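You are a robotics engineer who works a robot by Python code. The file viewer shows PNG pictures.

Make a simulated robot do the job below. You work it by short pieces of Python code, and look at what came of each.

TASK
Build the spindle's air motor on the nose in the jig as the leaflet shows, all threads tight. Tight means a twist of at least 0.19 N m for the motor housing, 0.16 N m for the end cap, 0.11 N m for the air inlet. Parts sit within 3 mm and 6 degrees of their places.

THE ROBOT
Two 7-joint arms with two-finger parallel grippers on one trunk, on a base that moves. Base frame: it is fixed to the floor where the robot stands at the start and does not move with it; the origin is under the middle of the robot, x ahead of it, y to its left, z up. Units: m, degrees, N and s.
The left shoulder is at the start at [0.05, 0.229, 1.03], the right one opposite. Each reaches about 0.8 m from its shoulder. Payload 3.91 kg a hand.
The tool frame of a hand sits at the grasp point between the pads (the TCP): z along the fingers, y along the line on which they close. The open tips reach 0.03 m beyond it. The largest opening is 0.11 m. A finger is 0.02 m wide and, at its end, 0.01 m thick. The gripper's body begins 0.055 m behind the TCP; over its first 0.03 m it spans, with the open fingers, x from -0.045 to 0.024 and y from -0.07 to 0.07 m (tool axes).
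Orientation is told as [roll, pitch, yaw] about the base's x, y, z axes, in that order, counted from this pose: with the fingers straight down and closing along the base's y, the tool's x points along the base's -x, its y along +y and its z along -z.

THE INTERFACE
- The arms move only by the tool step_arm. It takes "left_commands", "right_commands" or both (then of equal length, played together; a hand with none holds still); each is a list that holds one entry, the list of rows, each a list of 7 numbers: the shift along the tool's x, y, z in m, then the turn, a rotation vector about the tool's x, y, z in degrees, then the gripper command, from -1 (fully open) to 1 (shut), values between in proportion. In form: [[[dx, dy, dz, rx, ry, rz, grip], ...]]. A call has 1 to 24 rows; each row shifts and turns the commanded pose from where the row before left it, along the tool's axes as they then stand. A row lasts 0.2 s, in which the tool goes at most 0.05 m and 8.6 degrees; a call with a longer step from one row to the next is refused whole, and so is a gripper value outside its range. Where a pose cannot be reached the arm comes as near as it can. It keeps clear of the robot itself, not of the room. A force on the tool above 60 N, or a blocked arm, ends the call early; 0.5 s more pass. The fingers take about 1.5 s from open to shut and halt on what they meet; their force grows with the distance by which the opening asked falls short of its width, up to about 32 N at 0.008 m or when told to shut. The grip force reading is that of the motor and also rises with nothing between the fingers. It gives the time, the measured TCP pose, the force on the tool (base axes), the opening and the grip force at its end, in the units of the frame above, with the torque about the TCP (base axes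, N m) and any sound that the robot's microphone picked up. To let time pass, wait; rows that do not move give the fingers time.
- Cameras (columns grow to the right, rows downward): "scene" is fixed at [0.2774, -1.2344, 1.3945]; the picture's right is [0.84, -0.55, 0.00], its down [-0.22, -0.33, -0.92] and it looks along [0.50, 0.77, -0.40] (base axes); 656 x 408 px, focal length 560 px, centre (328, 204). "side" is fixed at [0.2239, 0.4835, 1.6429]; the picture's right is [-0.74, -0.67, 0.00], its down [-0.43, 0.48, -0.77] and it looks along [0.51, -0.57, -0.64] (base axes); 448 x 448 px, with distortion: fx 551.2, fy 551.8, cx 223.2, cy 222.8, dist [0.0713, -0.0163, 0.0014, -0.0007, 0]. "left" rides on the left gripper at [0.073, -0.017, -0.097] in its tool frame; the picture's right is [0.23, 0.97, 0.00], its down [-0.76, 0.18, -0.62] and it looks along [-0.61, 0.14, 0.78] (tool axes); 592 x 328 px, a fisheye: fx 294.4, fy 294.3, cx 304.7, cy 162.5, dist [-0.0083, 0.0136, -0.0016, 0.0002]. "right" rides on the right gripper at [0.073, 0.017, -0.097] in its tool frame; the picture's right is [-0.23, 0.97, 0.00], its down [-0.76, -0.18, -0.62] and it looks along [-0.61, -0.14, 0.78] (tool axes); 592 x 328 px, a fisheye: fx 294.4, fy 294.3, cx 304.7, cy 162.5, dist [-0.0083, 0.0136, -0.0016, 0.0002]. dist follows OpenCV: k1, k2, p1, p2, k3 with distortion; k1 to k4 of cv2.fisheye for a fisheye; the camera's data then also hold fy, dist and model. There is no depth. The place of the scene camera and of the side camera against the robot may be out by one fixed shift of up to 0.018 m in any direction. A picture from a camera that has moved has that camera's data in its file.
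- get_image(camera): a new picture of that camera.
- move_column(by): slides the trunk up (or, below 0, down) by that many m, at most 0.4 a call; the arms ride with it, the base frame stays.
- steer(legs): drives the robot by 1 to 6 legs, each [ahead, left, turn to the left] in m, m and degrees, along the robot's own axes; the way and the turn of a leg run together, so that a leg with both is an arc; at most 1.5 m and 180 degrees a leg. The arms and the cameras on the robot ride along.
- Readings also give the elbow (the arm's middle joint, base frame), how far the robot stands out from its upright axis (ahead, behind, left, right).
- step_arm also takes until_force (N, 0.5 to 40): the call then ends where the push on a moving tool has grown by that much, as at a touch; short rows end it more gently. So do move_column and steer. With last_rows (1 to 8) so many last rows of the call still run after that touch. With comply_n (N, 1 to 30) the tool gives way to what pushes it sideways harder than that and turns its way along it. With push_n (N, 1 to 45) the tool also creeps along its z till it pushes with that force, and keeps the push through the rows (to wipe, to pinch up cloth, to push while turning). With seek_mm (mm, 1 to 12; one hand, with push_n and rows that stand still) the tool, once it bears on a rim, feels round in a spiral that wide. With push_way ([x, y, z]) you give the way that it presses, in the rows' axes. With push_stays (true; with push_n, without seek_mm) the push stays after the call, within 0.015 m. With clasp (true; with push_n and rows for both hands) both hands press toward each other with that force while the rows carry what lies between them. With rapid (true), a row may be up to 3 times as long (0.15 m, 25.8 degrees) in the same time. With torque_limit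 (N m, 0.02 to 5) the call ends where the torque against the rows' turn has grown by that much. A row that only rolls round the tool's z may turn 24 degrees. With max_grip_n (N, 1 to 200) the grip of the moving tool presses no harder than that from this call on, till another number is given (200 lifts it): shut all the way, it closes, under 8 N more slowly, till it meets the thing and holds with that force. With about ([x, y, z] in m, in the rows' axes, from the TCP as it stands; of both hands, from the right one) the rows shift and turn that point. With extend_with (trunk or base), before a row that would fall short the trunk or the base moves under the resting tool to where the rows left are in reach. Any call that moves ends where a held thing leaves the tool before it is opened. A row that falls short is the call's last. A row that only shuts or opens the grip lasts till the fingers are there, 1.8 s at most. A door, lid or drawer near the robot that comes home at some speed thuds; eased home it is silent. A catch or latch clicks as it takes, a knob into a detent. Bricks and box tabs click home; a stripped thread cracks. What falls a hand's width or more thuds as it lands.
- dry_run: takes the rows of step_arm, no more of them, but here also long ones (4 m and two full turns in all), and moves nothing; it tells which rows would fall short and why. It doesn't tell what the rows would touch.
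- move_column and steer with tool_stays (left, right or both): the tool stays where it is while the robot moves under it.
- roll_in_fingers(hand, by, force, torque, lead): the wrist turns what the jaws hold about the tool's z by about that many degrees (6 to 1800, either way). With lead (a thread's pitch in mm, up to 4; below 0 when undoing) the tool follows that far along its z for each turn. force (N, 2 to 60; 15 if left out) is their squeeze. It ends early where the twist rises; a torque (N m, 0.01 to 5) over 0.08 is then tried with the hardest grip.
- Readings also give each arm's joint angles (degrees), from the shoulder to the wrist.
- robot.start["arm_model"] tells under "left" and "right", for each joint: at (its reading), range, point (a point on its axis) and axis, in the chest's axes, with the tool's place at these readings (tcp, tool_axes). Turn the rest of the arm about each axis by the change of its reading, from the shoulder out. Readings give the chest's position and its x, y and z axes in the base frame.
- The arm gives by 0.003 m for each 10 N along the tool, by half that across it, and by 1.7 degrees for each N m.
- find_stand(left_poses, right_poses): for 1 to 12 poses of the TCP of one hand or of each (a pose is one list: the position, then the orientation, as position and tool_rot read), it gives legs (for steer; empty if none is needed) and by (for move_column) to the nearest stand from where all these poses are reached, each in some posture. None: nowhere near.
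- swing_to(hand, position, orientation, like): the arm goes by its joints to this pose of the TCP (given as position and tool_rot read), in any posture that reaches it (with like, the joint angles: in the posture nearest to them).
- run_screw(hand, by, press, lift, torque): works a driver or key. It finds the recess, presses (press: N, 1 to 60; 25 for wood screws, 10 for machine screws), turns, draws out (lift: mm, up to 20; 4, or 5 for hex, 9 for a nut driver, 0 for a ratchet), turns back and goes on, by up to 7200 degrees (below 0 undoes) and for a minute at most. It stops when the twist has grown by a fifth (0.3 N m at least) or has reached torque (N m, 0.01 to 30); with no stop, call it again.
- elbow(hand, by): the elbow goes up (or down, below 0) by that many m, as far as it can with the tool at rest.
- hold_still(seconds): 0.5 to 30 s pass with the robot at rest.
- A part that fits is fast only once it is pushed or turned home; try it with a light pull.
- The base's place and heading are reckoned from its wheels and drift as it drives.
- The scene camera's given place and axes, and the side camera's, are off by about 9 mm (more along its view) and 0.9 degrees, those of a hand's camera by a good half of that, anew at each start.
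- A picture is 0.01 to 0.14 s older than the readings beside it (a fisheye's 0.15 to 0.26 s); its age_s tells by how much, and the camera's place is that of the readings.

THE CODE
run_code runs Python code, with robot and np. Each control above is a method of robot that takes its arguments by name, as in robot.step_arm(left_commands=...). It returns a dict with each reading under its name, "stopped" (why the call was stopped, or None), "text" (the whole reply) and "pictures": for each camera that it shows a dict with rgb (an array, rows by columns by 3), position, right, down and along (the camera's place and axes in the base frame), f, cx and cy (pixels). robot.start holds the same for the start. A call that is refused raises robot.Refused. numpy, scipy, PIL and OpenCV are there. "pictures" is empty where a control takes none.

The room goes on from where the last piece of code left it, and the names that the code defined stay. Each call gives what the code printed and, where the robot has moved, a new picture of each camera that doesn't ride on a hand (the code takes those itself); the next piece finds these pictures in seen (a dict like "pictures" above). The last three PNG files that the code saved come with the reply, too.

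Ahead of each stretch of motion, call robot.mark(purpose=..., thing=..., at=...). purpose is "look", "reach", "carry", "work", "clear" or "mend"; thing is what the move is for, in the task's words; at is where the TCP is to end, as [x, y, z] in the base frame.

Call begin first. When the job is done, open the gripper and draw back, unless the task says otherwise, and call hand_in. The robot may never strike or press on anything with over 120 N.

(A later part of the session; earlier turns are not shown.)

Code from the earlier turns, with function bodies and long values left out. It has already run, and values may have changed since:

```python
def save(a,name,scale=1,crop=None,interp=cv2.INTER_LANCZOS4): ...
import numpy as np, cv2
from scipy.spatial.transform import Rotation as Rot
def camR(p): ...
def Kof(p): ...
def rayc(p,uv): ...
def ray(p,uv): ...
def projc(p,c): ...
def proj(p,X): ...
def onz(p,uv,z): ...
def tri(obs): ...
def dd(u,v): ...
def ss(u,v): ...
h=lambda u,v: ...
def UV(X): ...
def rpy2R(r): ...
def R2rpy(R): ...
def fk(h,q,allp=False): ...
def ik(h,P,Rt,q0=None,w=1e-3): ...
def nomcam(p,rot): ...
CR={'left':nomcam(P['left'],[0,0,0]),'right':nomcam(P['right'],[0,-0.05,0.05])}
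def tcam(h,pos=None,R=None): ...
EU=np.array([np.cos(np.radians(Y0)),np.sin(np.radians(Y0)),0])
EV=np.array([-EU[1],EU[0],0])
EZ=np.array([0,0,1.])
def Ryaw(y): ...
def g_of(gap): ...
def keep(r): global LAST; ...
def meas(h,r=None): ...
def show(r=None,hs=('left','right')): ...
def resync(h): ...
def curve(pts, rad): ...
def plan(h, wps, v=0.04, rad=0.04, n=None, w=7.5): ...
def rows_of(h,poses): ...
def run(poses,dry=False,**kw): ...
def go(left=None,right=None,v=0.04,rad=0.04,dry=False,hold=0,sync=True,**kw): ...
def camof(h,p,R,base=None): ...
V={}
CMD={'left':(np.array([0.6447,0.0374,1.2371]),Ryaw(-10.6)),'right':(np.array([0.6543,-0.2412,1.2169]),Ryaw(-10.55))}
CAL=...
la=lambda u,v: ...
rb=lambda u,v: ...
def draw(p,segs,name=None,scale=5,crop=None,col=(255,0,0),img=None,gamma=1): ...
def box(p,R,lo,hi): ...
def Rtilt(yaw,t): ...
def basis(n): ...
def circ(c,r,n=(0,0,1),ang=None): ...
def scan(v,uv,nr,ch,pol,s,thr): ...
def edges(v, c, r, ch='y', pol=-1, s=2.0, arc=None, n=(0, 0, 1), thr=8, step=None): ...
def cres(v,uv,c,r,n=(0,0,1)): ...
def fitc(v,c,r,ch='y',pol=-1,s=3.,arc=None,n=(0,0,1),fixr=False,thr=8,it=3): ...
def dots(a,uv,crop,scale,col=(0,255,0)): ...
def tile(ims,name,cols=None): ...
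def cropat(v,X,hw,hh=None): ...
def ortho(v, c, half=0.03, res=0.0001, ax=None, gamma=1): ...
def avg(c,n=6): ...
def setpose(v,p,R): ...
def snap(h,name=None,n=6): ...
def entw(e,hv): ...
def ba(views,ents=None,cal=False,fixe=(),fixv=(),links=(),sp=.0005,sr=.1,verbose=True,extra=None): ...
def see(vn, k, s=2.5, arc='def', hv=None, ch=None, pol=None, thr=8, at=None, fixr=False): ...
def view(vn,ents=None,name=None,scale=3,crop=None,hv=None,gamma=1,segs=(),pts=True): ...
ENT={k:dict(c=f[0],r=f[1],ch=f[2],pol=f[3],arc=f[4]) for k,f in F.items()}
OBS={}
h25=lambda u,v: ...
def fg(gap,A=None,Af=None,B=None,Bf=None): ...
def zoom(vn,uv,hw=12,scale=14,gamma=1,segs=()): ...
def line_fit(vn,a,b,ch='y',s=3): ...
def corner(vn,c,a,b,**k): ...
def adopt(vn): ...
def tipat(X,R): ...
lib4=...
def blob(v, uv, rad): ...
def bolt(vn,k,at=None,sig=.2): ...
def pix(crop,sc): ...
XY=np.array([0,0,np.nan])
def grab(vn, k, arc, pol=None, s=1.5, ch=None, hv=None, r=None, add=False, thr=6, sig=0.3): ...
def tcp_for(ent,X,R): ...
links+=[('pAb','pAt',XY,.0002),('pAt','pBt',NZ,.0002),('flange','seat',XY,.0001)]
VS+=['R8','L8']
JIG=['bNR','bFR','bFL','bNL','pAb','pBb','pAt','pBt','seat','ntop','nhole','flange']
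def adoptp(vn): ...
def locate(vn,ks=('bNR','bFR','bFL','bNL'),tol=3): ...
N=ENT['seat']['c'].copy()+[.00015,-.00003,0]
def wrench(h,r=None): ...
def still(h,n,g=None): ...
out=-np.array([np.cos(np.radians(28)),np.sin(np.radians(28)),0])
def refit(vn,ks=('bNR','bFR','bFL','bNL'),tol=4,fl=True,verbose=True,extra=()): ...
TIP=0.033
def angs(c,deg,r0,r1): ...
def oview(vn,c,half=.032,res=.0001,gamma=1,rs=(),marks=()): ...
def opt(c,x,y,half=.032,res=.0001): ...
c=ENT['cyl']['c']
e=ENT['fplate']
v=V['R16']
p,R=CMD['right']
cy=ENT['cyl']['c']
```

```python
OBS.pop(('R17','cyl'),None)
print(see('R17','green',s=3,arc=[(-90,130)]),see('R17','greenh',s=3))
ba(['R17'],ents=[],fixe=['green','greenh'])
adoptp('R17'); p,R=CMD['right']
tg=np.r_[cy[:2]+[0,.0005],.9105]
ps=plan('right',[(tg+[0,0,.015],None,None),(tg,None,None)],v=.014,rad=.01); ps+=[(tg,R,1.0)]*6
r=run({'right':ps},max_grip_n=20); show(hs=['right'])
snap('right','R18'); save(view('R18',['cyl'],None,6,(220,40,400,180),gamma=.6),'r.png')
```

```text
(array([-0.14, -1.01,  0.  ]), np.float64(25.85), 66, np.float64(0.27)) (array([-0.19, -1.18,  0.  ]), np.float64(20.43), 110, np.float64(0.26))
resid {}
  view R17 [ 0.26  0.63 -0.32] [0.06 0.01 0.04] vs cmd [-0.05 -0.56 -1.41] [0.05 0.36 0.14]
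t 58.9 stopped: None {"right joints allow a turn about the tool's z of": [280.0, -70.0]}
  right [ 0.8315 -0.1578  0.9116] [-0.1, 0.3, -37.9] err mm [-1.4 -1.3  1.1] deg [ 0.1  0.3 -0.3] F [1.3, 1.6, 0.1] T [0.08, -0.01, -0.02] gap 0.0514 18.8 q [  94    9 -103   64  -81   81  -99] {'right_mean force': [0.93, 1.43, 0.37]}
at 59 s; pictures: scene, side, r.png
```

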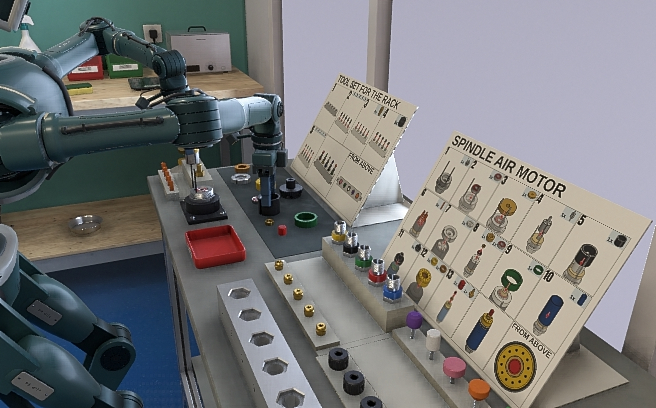

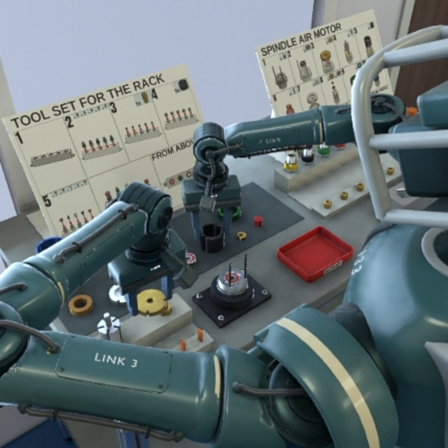

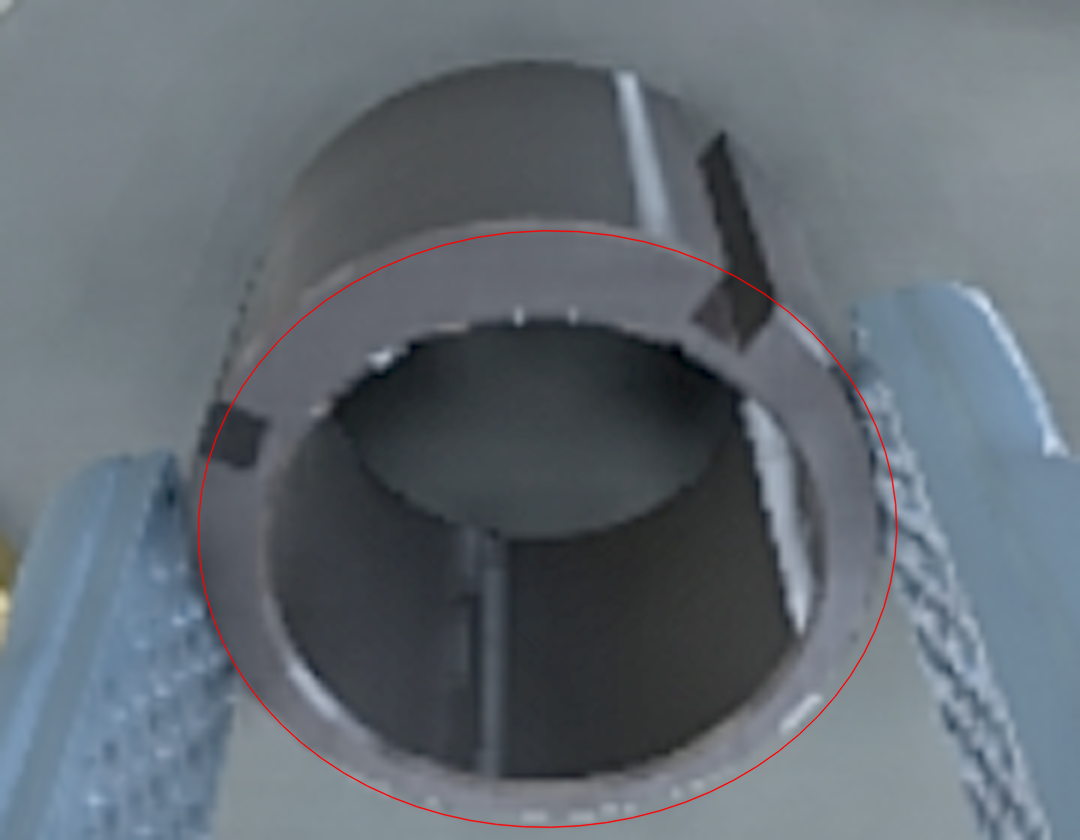

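```python
def onplane(v,uv,c,n):
    d=ray(v,np.reshape(uv,(-1,2))); t=((c-v['position'])@n)/(d@n); return v['position']+d*t[:,None]
def corner3(vn,c,a,b,ch='y',s=1.5,m=1.2):
    # corner c between the edges toward a and b (pixels)
    v=V[vn]; L=[]
    for q in(a,b):
        c_=np.array(c,float); t=np.array(q,float)-c_; l=np.linalg.norm(t); t/=l; uv=c_+np.linspace(m,l-m,8)[:,None]*t; nr=np.tile([t[1],-t[0]],(8,1))
        e,ok=scan(v,uv,nr,ch,0,s,3); L.append((nr[0],np.median(e[ok]@nr[0]) if ok.any() else c_@nr[0]))
    return np.linalg.solve([L[0][0],L[1][0]],[L[0][1],L[1][1]])
l16=pix((230,60),10)
NC={'L16':[corner3('L16',l16(312,420),l16(257,476),l16(245,372)),corner3('L16',l16(257,476),l16(312,420),l16(180,425)),corner3('L16',l16(965,433),l16(1030,495),l16(1040,385)),corner3('L16',l16(1030,495),l16(965,433),l16(1100,450))]}
ENT['hp'].update(tilt=True,r=.0255,pri=[(3,.0255,.0002),(2,.0241,.0005),(1,0,.0003)]); OBS.pop(('L5','hp'),None)
see('L16','hp',arc=[(-38,38),(62,150),(195,290)])
ba(['L16'],ents=['hp'],fixv=['L16'])
v=V['L16']; c,n=entw(ENT['hp'],v); X=onplane(v,NC['L16'],c,n)-c
print(np.hypot(X[:,0],X[:,1])*1e3,np.degrees(np.arctan2(X[:,1],X[:,0])),np.linalg.norm(X[0]-X[1]),np.linalg.norm(X[2]-X[3]),R2rpy(v['tR']),np.degrees(n[:2]))
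for k in('pAt','pBt','pAb','pBb'): d=ENT[k]['c']-N; print(k,np.hypot(*d[:2])*1e3,np.degrees(np.arctan2(d[1],d[0])))
a=view('L16',['hp'],None,10,(230,60,360,175)); dots(a,np.array(NC['L16']),(230,60),10,(255,0,0)); save(a,'l.png')
for yaw,du,dv,z in[(10,-.01,-.165,.985),(20,-.02,-.165,.985),(30,-.03,-.16,.975)]:
    c_=camof('right',N*[1,1,0]+du*EU+dv*EV+[0,0,z],Ryaw(yaw)); print(yaw,[np.round(proj(c_,ENT[k]['c'])) for k in('pAt','pBt','seat','bNR','bFR')])
```

```text
resid {}
   hp [-1.03  0.1  24.14] r 25.45 sd [0.28 0.08 0.46 0.15 0.65 0.63] ('tilt', array([-6.53, -0.22]))
[21.5649 21.7113 21.4231 21.7492] [-138.6889 -127.1189  133.4257  121.2788] 0.004364761152005179 0.004579285315834258 [ -0.4248  -7.146  -14.687 ] [-0.5312  0.3489]
pAt 23.4338945853072 -139.19325615728656
pBt 23.143696873987114 119.05101953575726
pAb 23.459072717725853 -139.32843531343738
pBb 23.19281777568321 119.42270944550263
10 [array([548., 157.]), array([577., 162.]), array([511., 129.]), array([452.,  56.]), array([427., 128.])]
20 [array([517., 199.]), array([543., 206.]), array([486., 166.]), array([441.,  89.]), array([406., 152.])]
30 [array([483., 242.]), array([507., 251.]), array([457., 203.]), array([424., 121.]), array([378., 177.])]
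at 59 s; pictures: l.png
```

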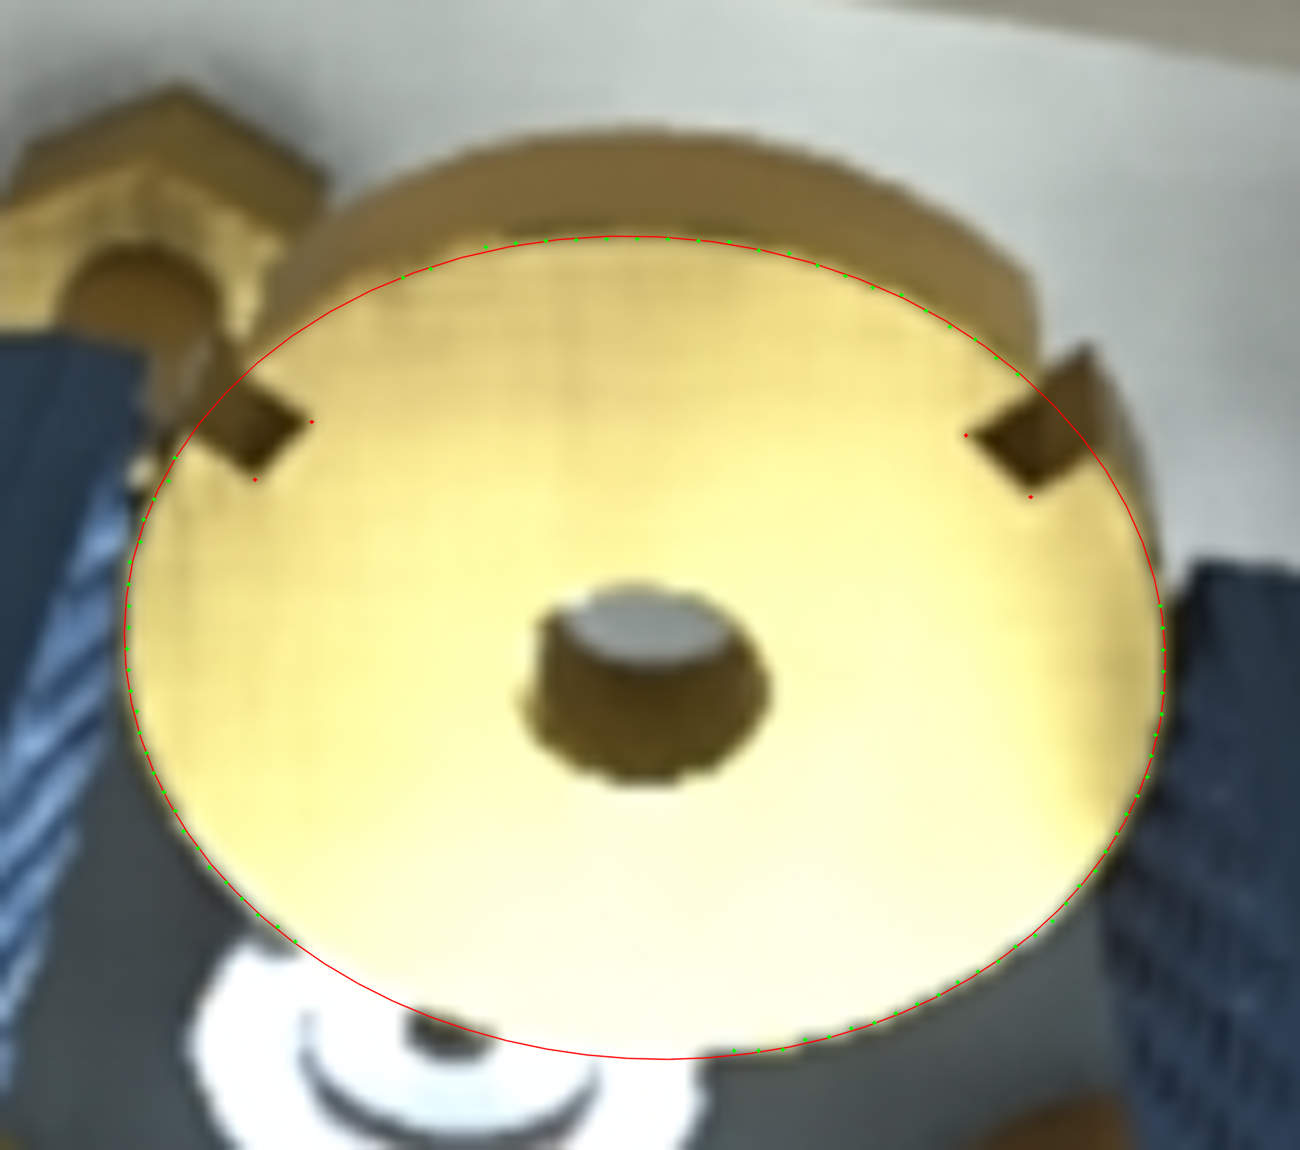

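```python
def uvec(deg): return np.array([np.cos(np.radians(deg)),np.sin(np.radians(deg)),0])
def frame(a,n):
    n=np.array(n,float)/np.linalg.norm(n); a=a-n*(a@n); a=a/np.linalg.norm(a); return np.stack([a,np.cross(n,a),n],1)
def toolpose(ent,X,deg):
    e=ENT[ent]; R=frame(uvec(deg),EZ)@frame(e['a'],e['n']).T; return np.array(X)-R@e['c'],R
def partpose(ent,vn):
    e=ENT[ent]; v=V[vn]; c,n=entw(e,v); a=v['tR']@e['a']; return c,np.degrees(np.arctan2(a[1],a[0]))%360,np.degrees(n[:2])
ENT['hp']['a']=V['L16']['tR'].T@uvec(177.2)
N=np.array([.70245,-.0716,.90465]); PB=169.7
refit('L17',('bNR','bFL'),fl=False,verbose=False); adopt('L17')
pl,Rl=toolpose('hp',np.r_[N[:2],.981],PB)
pr,Rr=CMD['right']; OBSR=np.r_[(N-.012*EU-.168*EV)[:2],.985]
robot.mark(purpose="carry",thing="front plate (left hand); cylinder picked up early (right hand)",at=list(map(float,pl)))
a=plan('right',[(pr+[0,0,.06],None,None),(OBSR+.06*EU,-10,None),(OBSR,5,None)],v=.035,rad=.03)
b=plan('left',[(pl+[0,0,.012]+.08*EV,None,None),(pl+[0,0,.010],Rl,None),(pl,None,None)],v=.03,rad=.03)
k=4; b=[(CMD['left'][0],CMD['left'][1],1.0)]*k+b+[b[-1]]*2
r=run({'right':a,'left':b}); show()
snap('left','L19'); snap('right','R19'); locate('L19'); locate('R19')
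save(view('L19',['hp','pAt','pBt','bNR','bFR','bFL','bNL'],None,5,(160,0,440,190)),'l.png'); save(view('R19',['hp','pAt','pBt','bNR','bFR','bFL','bNL'],None,7,(400,20,592,190),hv='L19'),'r.png')
```

```text
t 61.8 stopped: None {"left joints allow a turn about the tool's z of": [240.0, -130.0], "right joints allow a turn about the tool's z of": [310.0, -50.0]}
  left [ 0.6989 -0.0712  1.0056] [-0.5, -6.6, -22.4] err mm [-0.1 -1.   0.7] deg [-0.28  0.05 -0.22] F [0.1, -0.4, -1.4] T [-0.01, 0.0, 0.0] gap 0.0512 12.2 q [ 112   22 -102  108  102  -78   72] {'left_mean force': [0.4, -0.28, -1.8]}
  right [ 0.6574 -0.2338  0.9858] [0.0, 0.2, 4.8] err mm [-2.4  0.7  0.8] deg [-0.02  0.2  -0.2 ] F [0.2, -0.4, -2.4] T [0.0, -0.02, -0.02] gap 0.0514 19.2 q [ 105   42  -98  116  -79   87 -122] {'right_mean force': [0.04, 0.36, -2.37]}
at 62 s; pictures: scene, side, l.png, r.png
```

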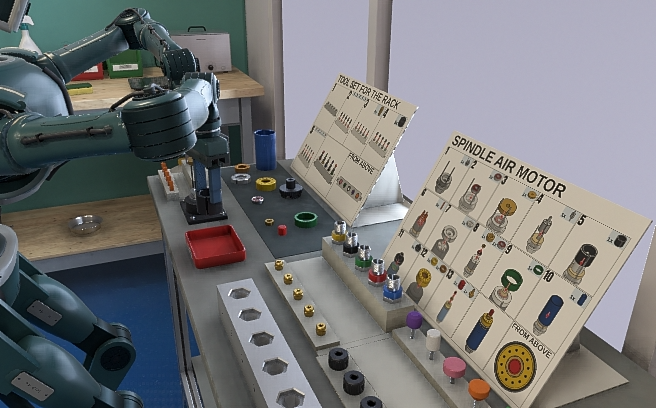

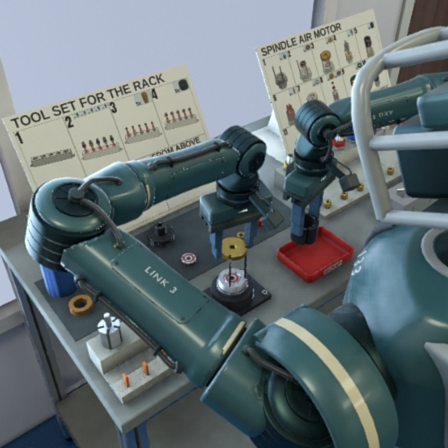

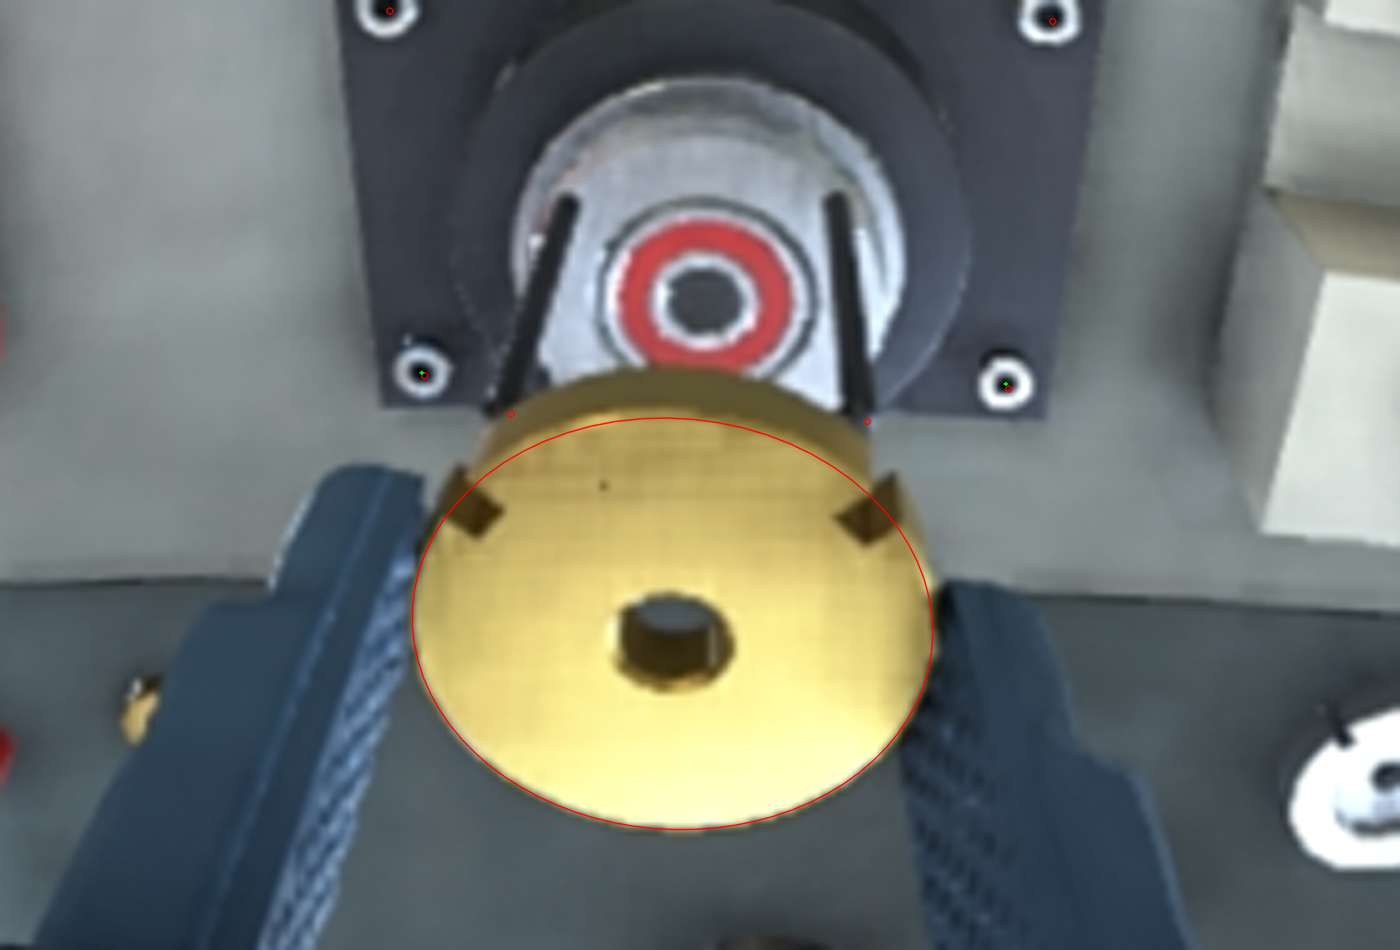

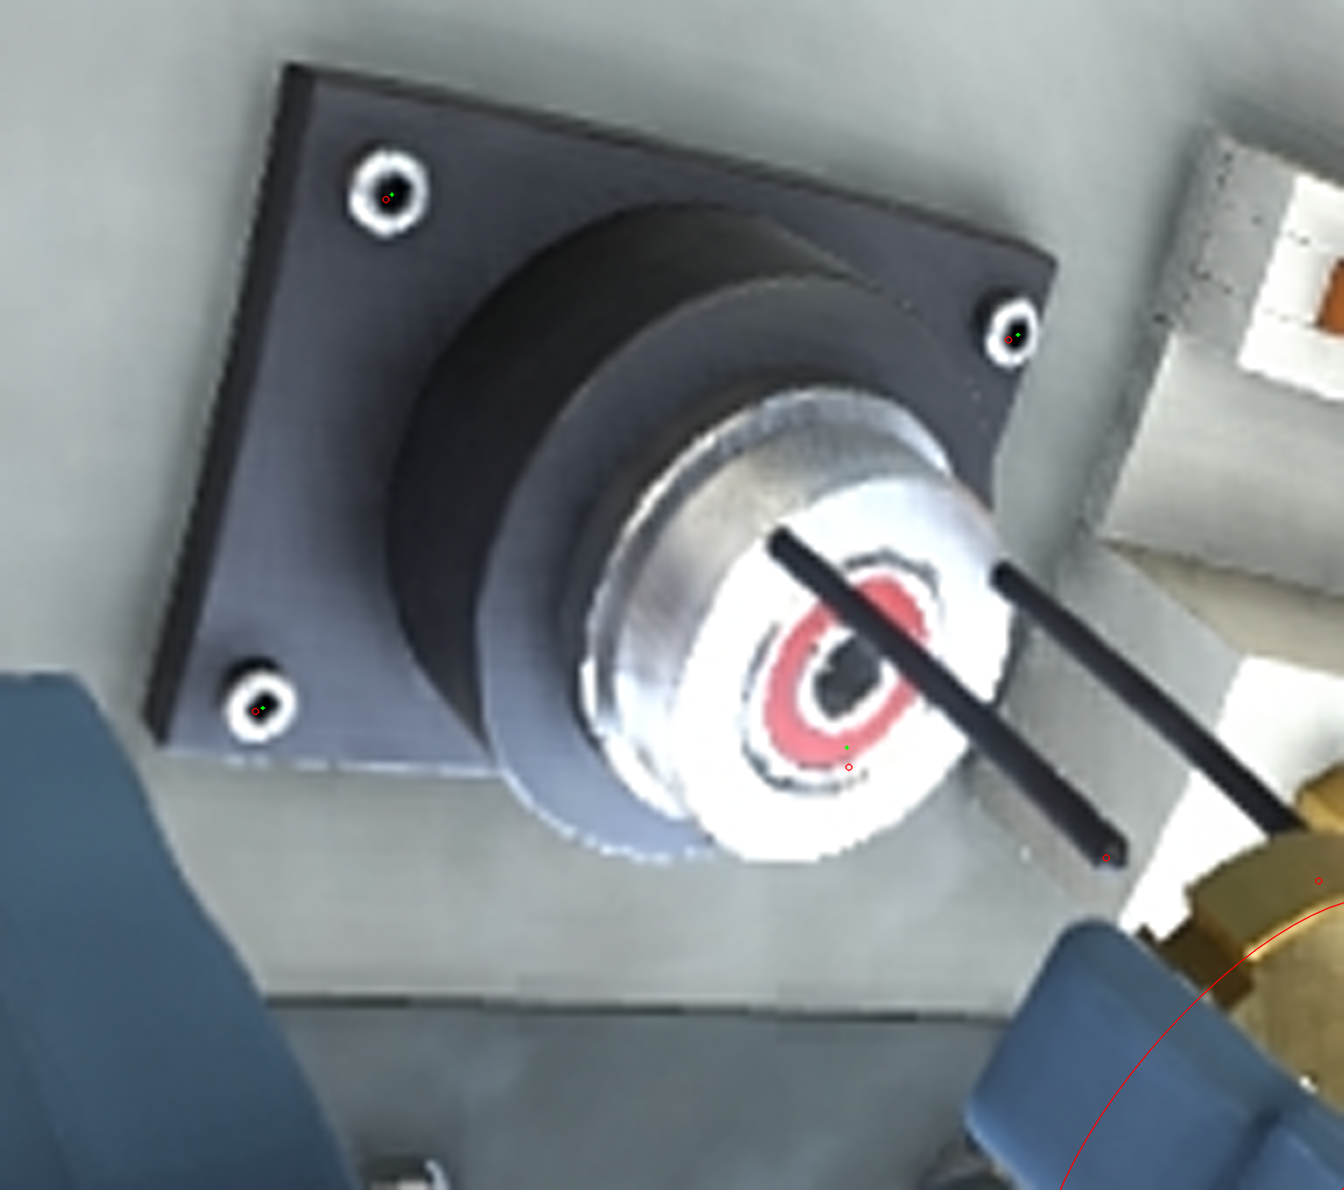

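```python
lib4=lib4.replace("r=cres(v,o[0],c,e['r'],nn) if e.get('r') is not None else (proj(v,c)-o[0])","r=lres(v,o[0],c,nn) if e.get('line') else cres(v,o[0],c,e['r'],nn) if e.get('r') is not None else (proj(v,c)-o[0])")
lib4=lib4.replace("sg.append(circ(c,e['r'],n) if e.get('r') is not None else c)","sg.append(c+np.linspace(0,e['line'],12)[:,None]*n if e.get('line') else circ(c,e['r'],n) if e.get('r') is not None else c)")
open('lib4.py','w').write(lib4); exec(lib4)
lib6=r'''
def lres(v,uv,c,n):
    m=np.cross(c-v['position'],n); m/=np.linalg.norm(m); return ray(v,uv)@m*v['f']
def pinline(vn,k,z0,z1,rad=.00165,sig=.15,s=1.8):
    v=V[vn]; c=ENT[k]['c']; X=np.array([[c[0],c[1],z] for z in np.linspace(z0,z1,24)]); uv=proj(v,X); t=proj(v,X+[0,0,1e-4])-uv; t/=np.linalg.norm(t,axis=1)[:,None]; nr=t[:,::-1]*[1,-1]
    w=(rad/np.linalg.norm(X-v['position'],axis=1)*v['f'])[:,None]
    a,oa=scan(v,uv-nr*w,nr,'y',-1,s,5); b,ob=scan(v,uv+nr*w,nr,'y',1,s,5); ok=oa&ob
    if ok.sum()<5: print('no line',vn,k); return
    m=(a+b)[ok]/2; rr=lres(v,m,c,EZ); m=m[np.abs(rr-np.median(rr))<.5]
    OBS[vn,k]=(m,sig*np.sqrt(len(m)/2),None); return len(m),round(float(np.median(rr)),2),round(float(np.median(np.linalg.norm(a-b,axis=1)[ok]/w[ok,0]*rad*1e3)),2)
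'''
open('lib6.py','w').write(lib6); exec(lib6)
for k in 'AB': ENT['l'+k]=dict(c=ENT['p'+k+'b']['c'].copy(),r=None,line=.058); links.append(('l'+k,'p'+k+'b',np.zeros(3),.0001))
OBS.pop(('R19','bFL'))
l19=pix((160,0),5)
OBS['L19','bNR']=(blob(V['L19'],l19(386,8),2.5),.5,None); OBS['L19','bNL']=(blob(V['L19'],l19(1051,16),2.5),.4,None)
ENT['b1']=dict(c=N-[0,0,.0005],r=.01215,ch='r',pol=-1,arc=None)
print(see('L19','b1',arc=[(-140,140)]),see('L17','b1'),see('R19','b1'),see('L19','flange',s=2))
for vn,ks,z0,z1 in[('L19','AB',.91,.955),('R19','A',.91,.958),('R19','B',.91,.95),('L17','AB',.91,.955),('L7','AB',.91,.955),('R7','AB',.91,.955),('R14','AB',.91,.935),('R16','AB',.91,.93)]:
    for k in ks: print(vn,k,pinline(vn,'l'+k,z0,z1))
OBS['R19','pAt']=(pix((400,20),7)(1113,854),.6,None)
OBS.pop(('R13','b1'),None)
VS+=['L19','R19','L17','R14','R16','R9']
ba(VS,cal=True,links=links+[('b1','seat',XY,.0002)],verbose=False)
JIG+=['lA','lB','b1']
for k in JIG: print(k,np.round(ENT[k]['c']*1e3,2),ENT[k].get('r'))
for h_ in CAL: print(CAL[h_][0],Rot.from_matrix(CAL[h_][1]@CR[h_].T).as_rotvec(degrees=True))
ba(['L19','R19'],ents=[],fixe=JIG)
print(see('L19','hp',arc=[(-38,38),(62,290)]))
save(view('L19',None,None,9,(220,10,380,175)),'l.png'); save(view('R19',None,None,7,(400,20,592,190),hv='L19'),'r.png')
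```

```text
(array([-0.84, -0.42,  0.  ]), np.float64(12.07), 64, np.float64(0.1)) (array([0.05, 0.25, 0.  ]), np.float64(12.0), 62, np.float64(0.13)) (array([-0.65,  0.75,  0.  ]), np.float64(12.19), 63, np.float64(0.17)) (array([-1.02, -0.63,  0.  ]), np.float64(28.75), 49, np.float64(0.17))
L19 A (20, 1.28, 3.3)
L19 B (22, 1.08, 3.63)
R19 A (24, -0.77, 3.78)
no line R19 lB
R19 B None
L17 A (24, -0.46, 3.72)
L17 B (22, 0.74, 3.6)
L7 A (24, -0.09, 3.79)
L7 B (24, -0.14, 3.59)
R7 A (22, 0.15, 3.7)
R7 B (24, 0.0, 3.77)
R14 A (23, 0.12, 3.67)
R14 B (22, -0.78, 3.58)
R16 A (20, 0.6, 3.51)
R16 B (7, -1.15, 3.55)
bNR [ 659.78 -116.6   861.63] None
bFR [ 726.6  -128.68  861.63] None
bFL [745.18 -26.28 861.6 ] None
bNL [678.19 -14.23 861.68] None
pAb [684.53 -87.02 904.35] None
pBb [690.51 -51.27 904.62] None
pAt [684.51 -86.98 963.06] None
pBt [690.78 -51.27 963.12] None
seat [702.17 -71.55 904.39] 0.015636771576261074
ntop [702.38 -71.6  904.47] 0.0249479038635507
nhole [702.16 -71.57 896.42] 0.006350794614124564
flange [702.28 -71.64 890.37] 0.028882237616252176
lA [684.58 -87.06 904.35] None
lB [690.41 -51.26 904.62] None
b1 [702.4  -71.5  904.09] 0.012167531601733311
[ 0.0741 -0.0128 -0.0976] [-0.5203  0.0996  0.128 ]
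[ 0.0653  0.0139 -0.0875] [-0.1915  0.6095  0.2333]
resid {}
  view L19 [0.29 0.48 0.64] [ 0.03 -0.1  -0.02] vs cmd [ 0.55 -0.47  0.91] [-0.2  -0.03 -0.21]
  view R19 [ 0.48 -0.17 -0.15] [-0.05 -0.02 -0.07] vs cmd [-0.54 -0.03  0.58] [-0.01  0.16 -0.28]
(array([-0.6 ,  0.16, -0.  ]), np.float64(25.73), 82, np.float64(0.22))
at 62 s; pictures: l.png, r.png
```

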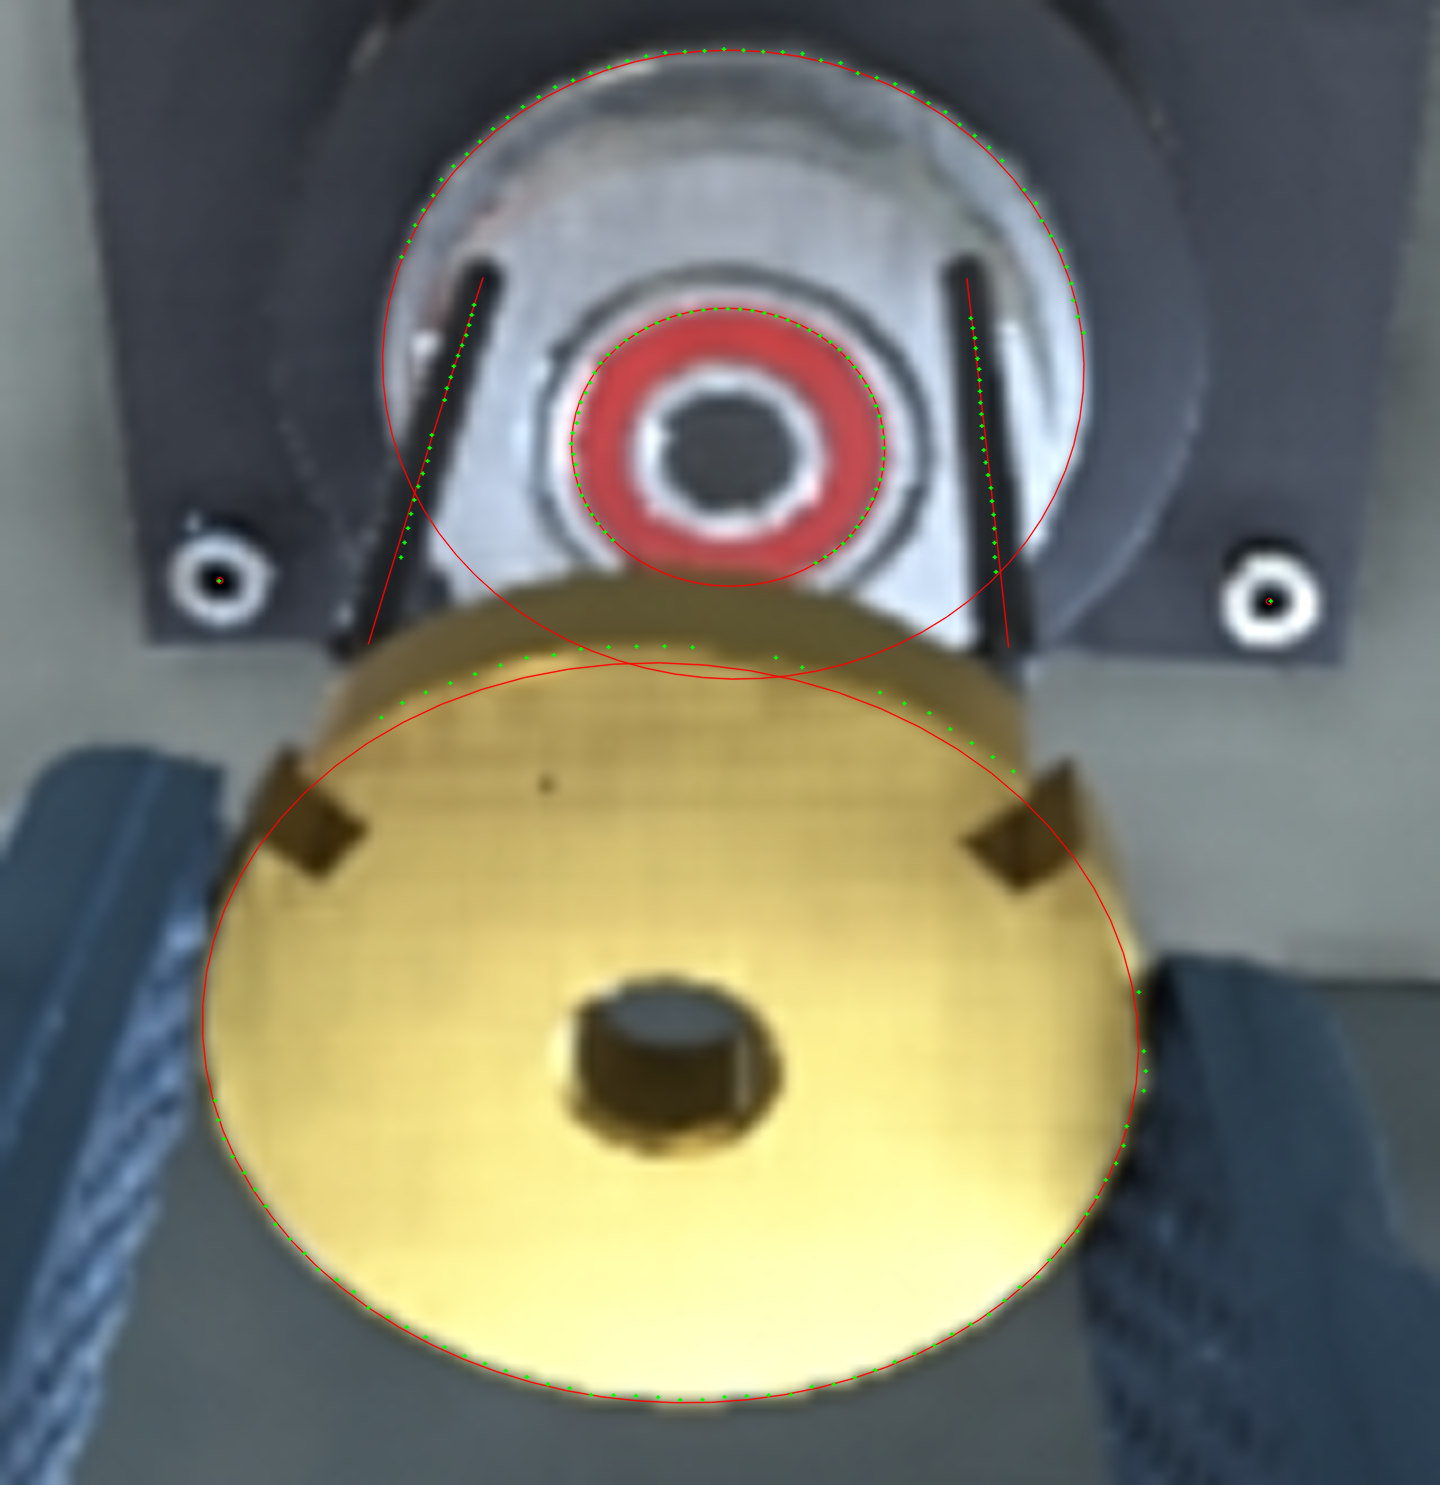

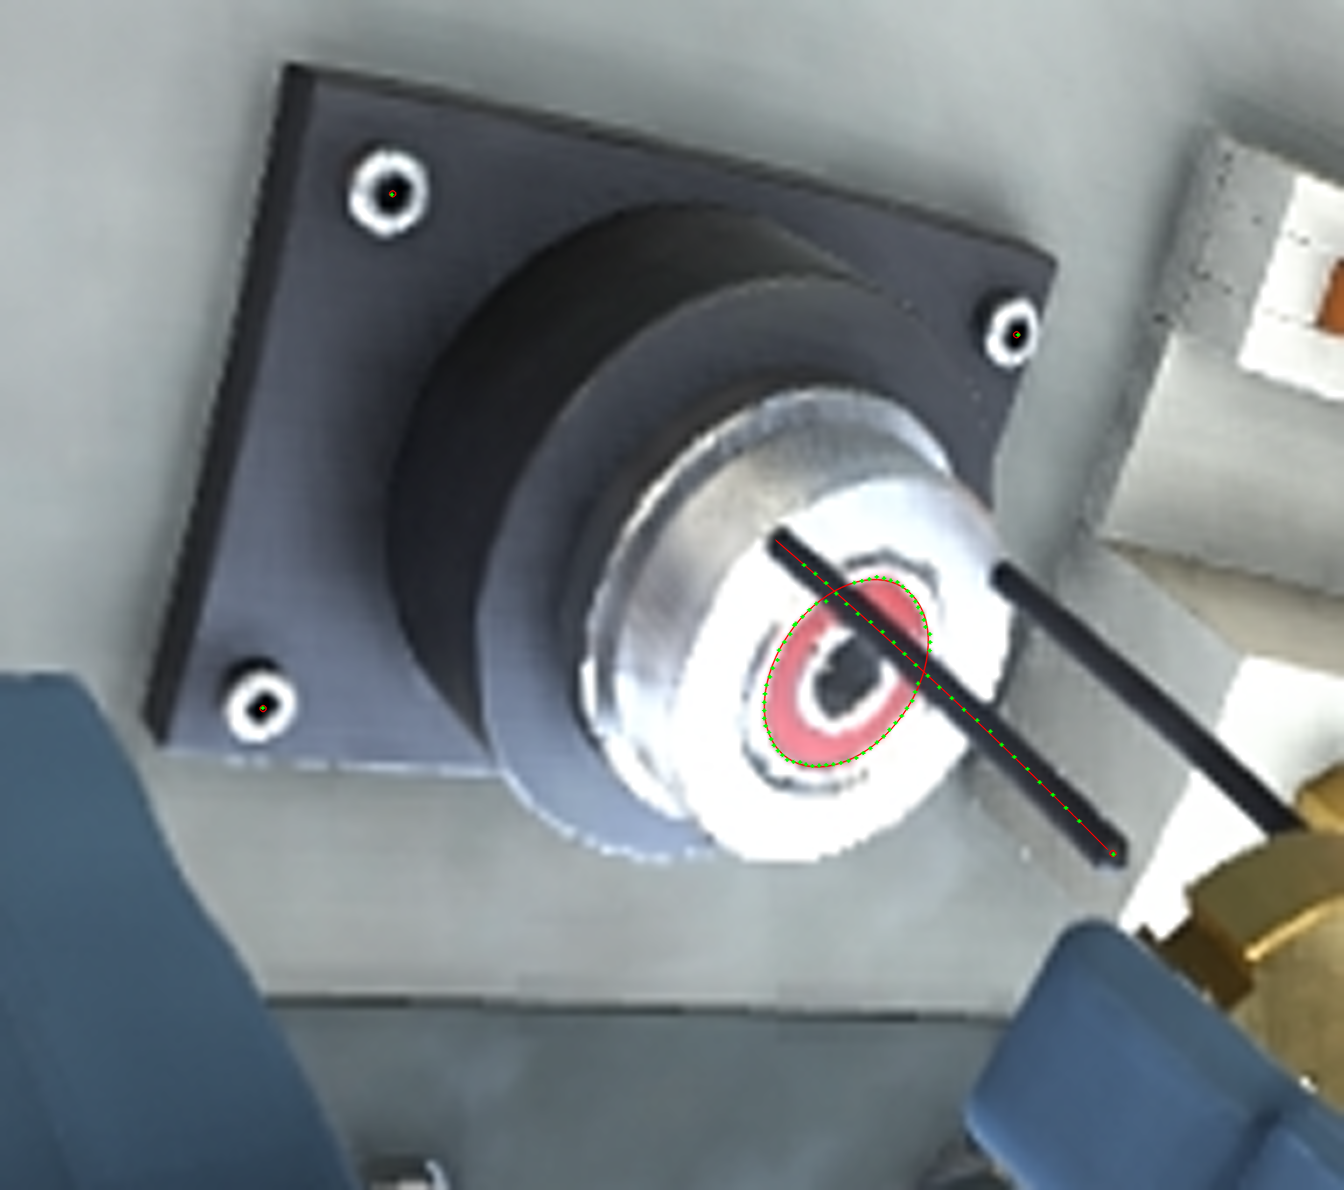

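```python
for vn,ks,z0,z1 in[('R19','B',.91,.95),('L17','AB',.91,.955),('L7','AB',.91,.955),('R14','AB',.91,.935),('R16','AB',.91,.93)]:
    for k in ks: print(vn,k,pinline(vn,'l'+k,z0,z1,s=2.5))
ba(VS,cal=True,links=links+[('b1','seat',XY,.0002)],verbose=False)
for k in('lA','lB','b1','pAt','pBt'): print(k,np.round(ENT[k]['c']*1e3,2))
def platemodel(c,n,a,h=.008,R=.026,ri=.0215,w=.00225):
    Fm=frame(a,n); out=[]
    for z in(0,-h):
        for lo,hi in((-45,45),(55,305)): out.append(circ(np.zeros(3),R,ang=np.linspace(lo,hi,40))+[0,0,z])
        for s in(-50,50):
            e,t=uvec(s),uvec(s+90); out.append(np.array([e*R*.996+t*w,e*ri+t*w,e*ri-t*w,e*R*.996-t*w])+[0,0,z])
    for s in(-50,50):
        e,t=uvec(s),uvec(s+90)
        for q in(e*R*.996+t*w,e*R*.996-t*w): out.append(np.array([q,q-[0,0,h]]))
    return [o@Fm.T+c for o in out]
def heldmodel(ent,vn,**k):
    e=ENT[ent]; v=V[vn]; c,n=entw(e,v); return platemodel(c,n,v['tR']@e['a'],**k)
sg=heldmodel('hp','L19'); print(partpose('hp','L19'))
save(np.hstack([draw(V['R19'],[],None,16,(547,122,592,172),gamma=.6),draw(V['R19'],sg,None,16,(547,122,592,172),gamma=.6)]),'r.png')
save(draw(V['L19'],sg,None,11,(230,60,360,175)),'l.png')
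```

```text
R19 B (24, -0.19, 3.9)
L17 A (24, -0.18, 3.73)
L17 B (22, 0.21, 3.6)
L7 A (24, 0.19, 3.79)
L7 B (24, -0.38, 3.54)
R14 A (23, -0.0, 3.68)
R14 B (23, 0.0, 3.54)
R16 A (19, 0.15, 3.48)
R16 B (22, -0.25, 3.67)
lA [684.61 -87.07 904.31]
lB [690.39 -51.25 904.6 ]
b1 [702.44 -71.51 904.05]
pAt [684.54 -87.   963.04]
pBt [690.79 -51.27 963.1 ]
(array([ 0.7023, -0.072 ,  0.982 ]), np.float64(169.48201755217033), array([-0.498 , -0.0184]))
at 62 s; pictures: r.png, l.png
```

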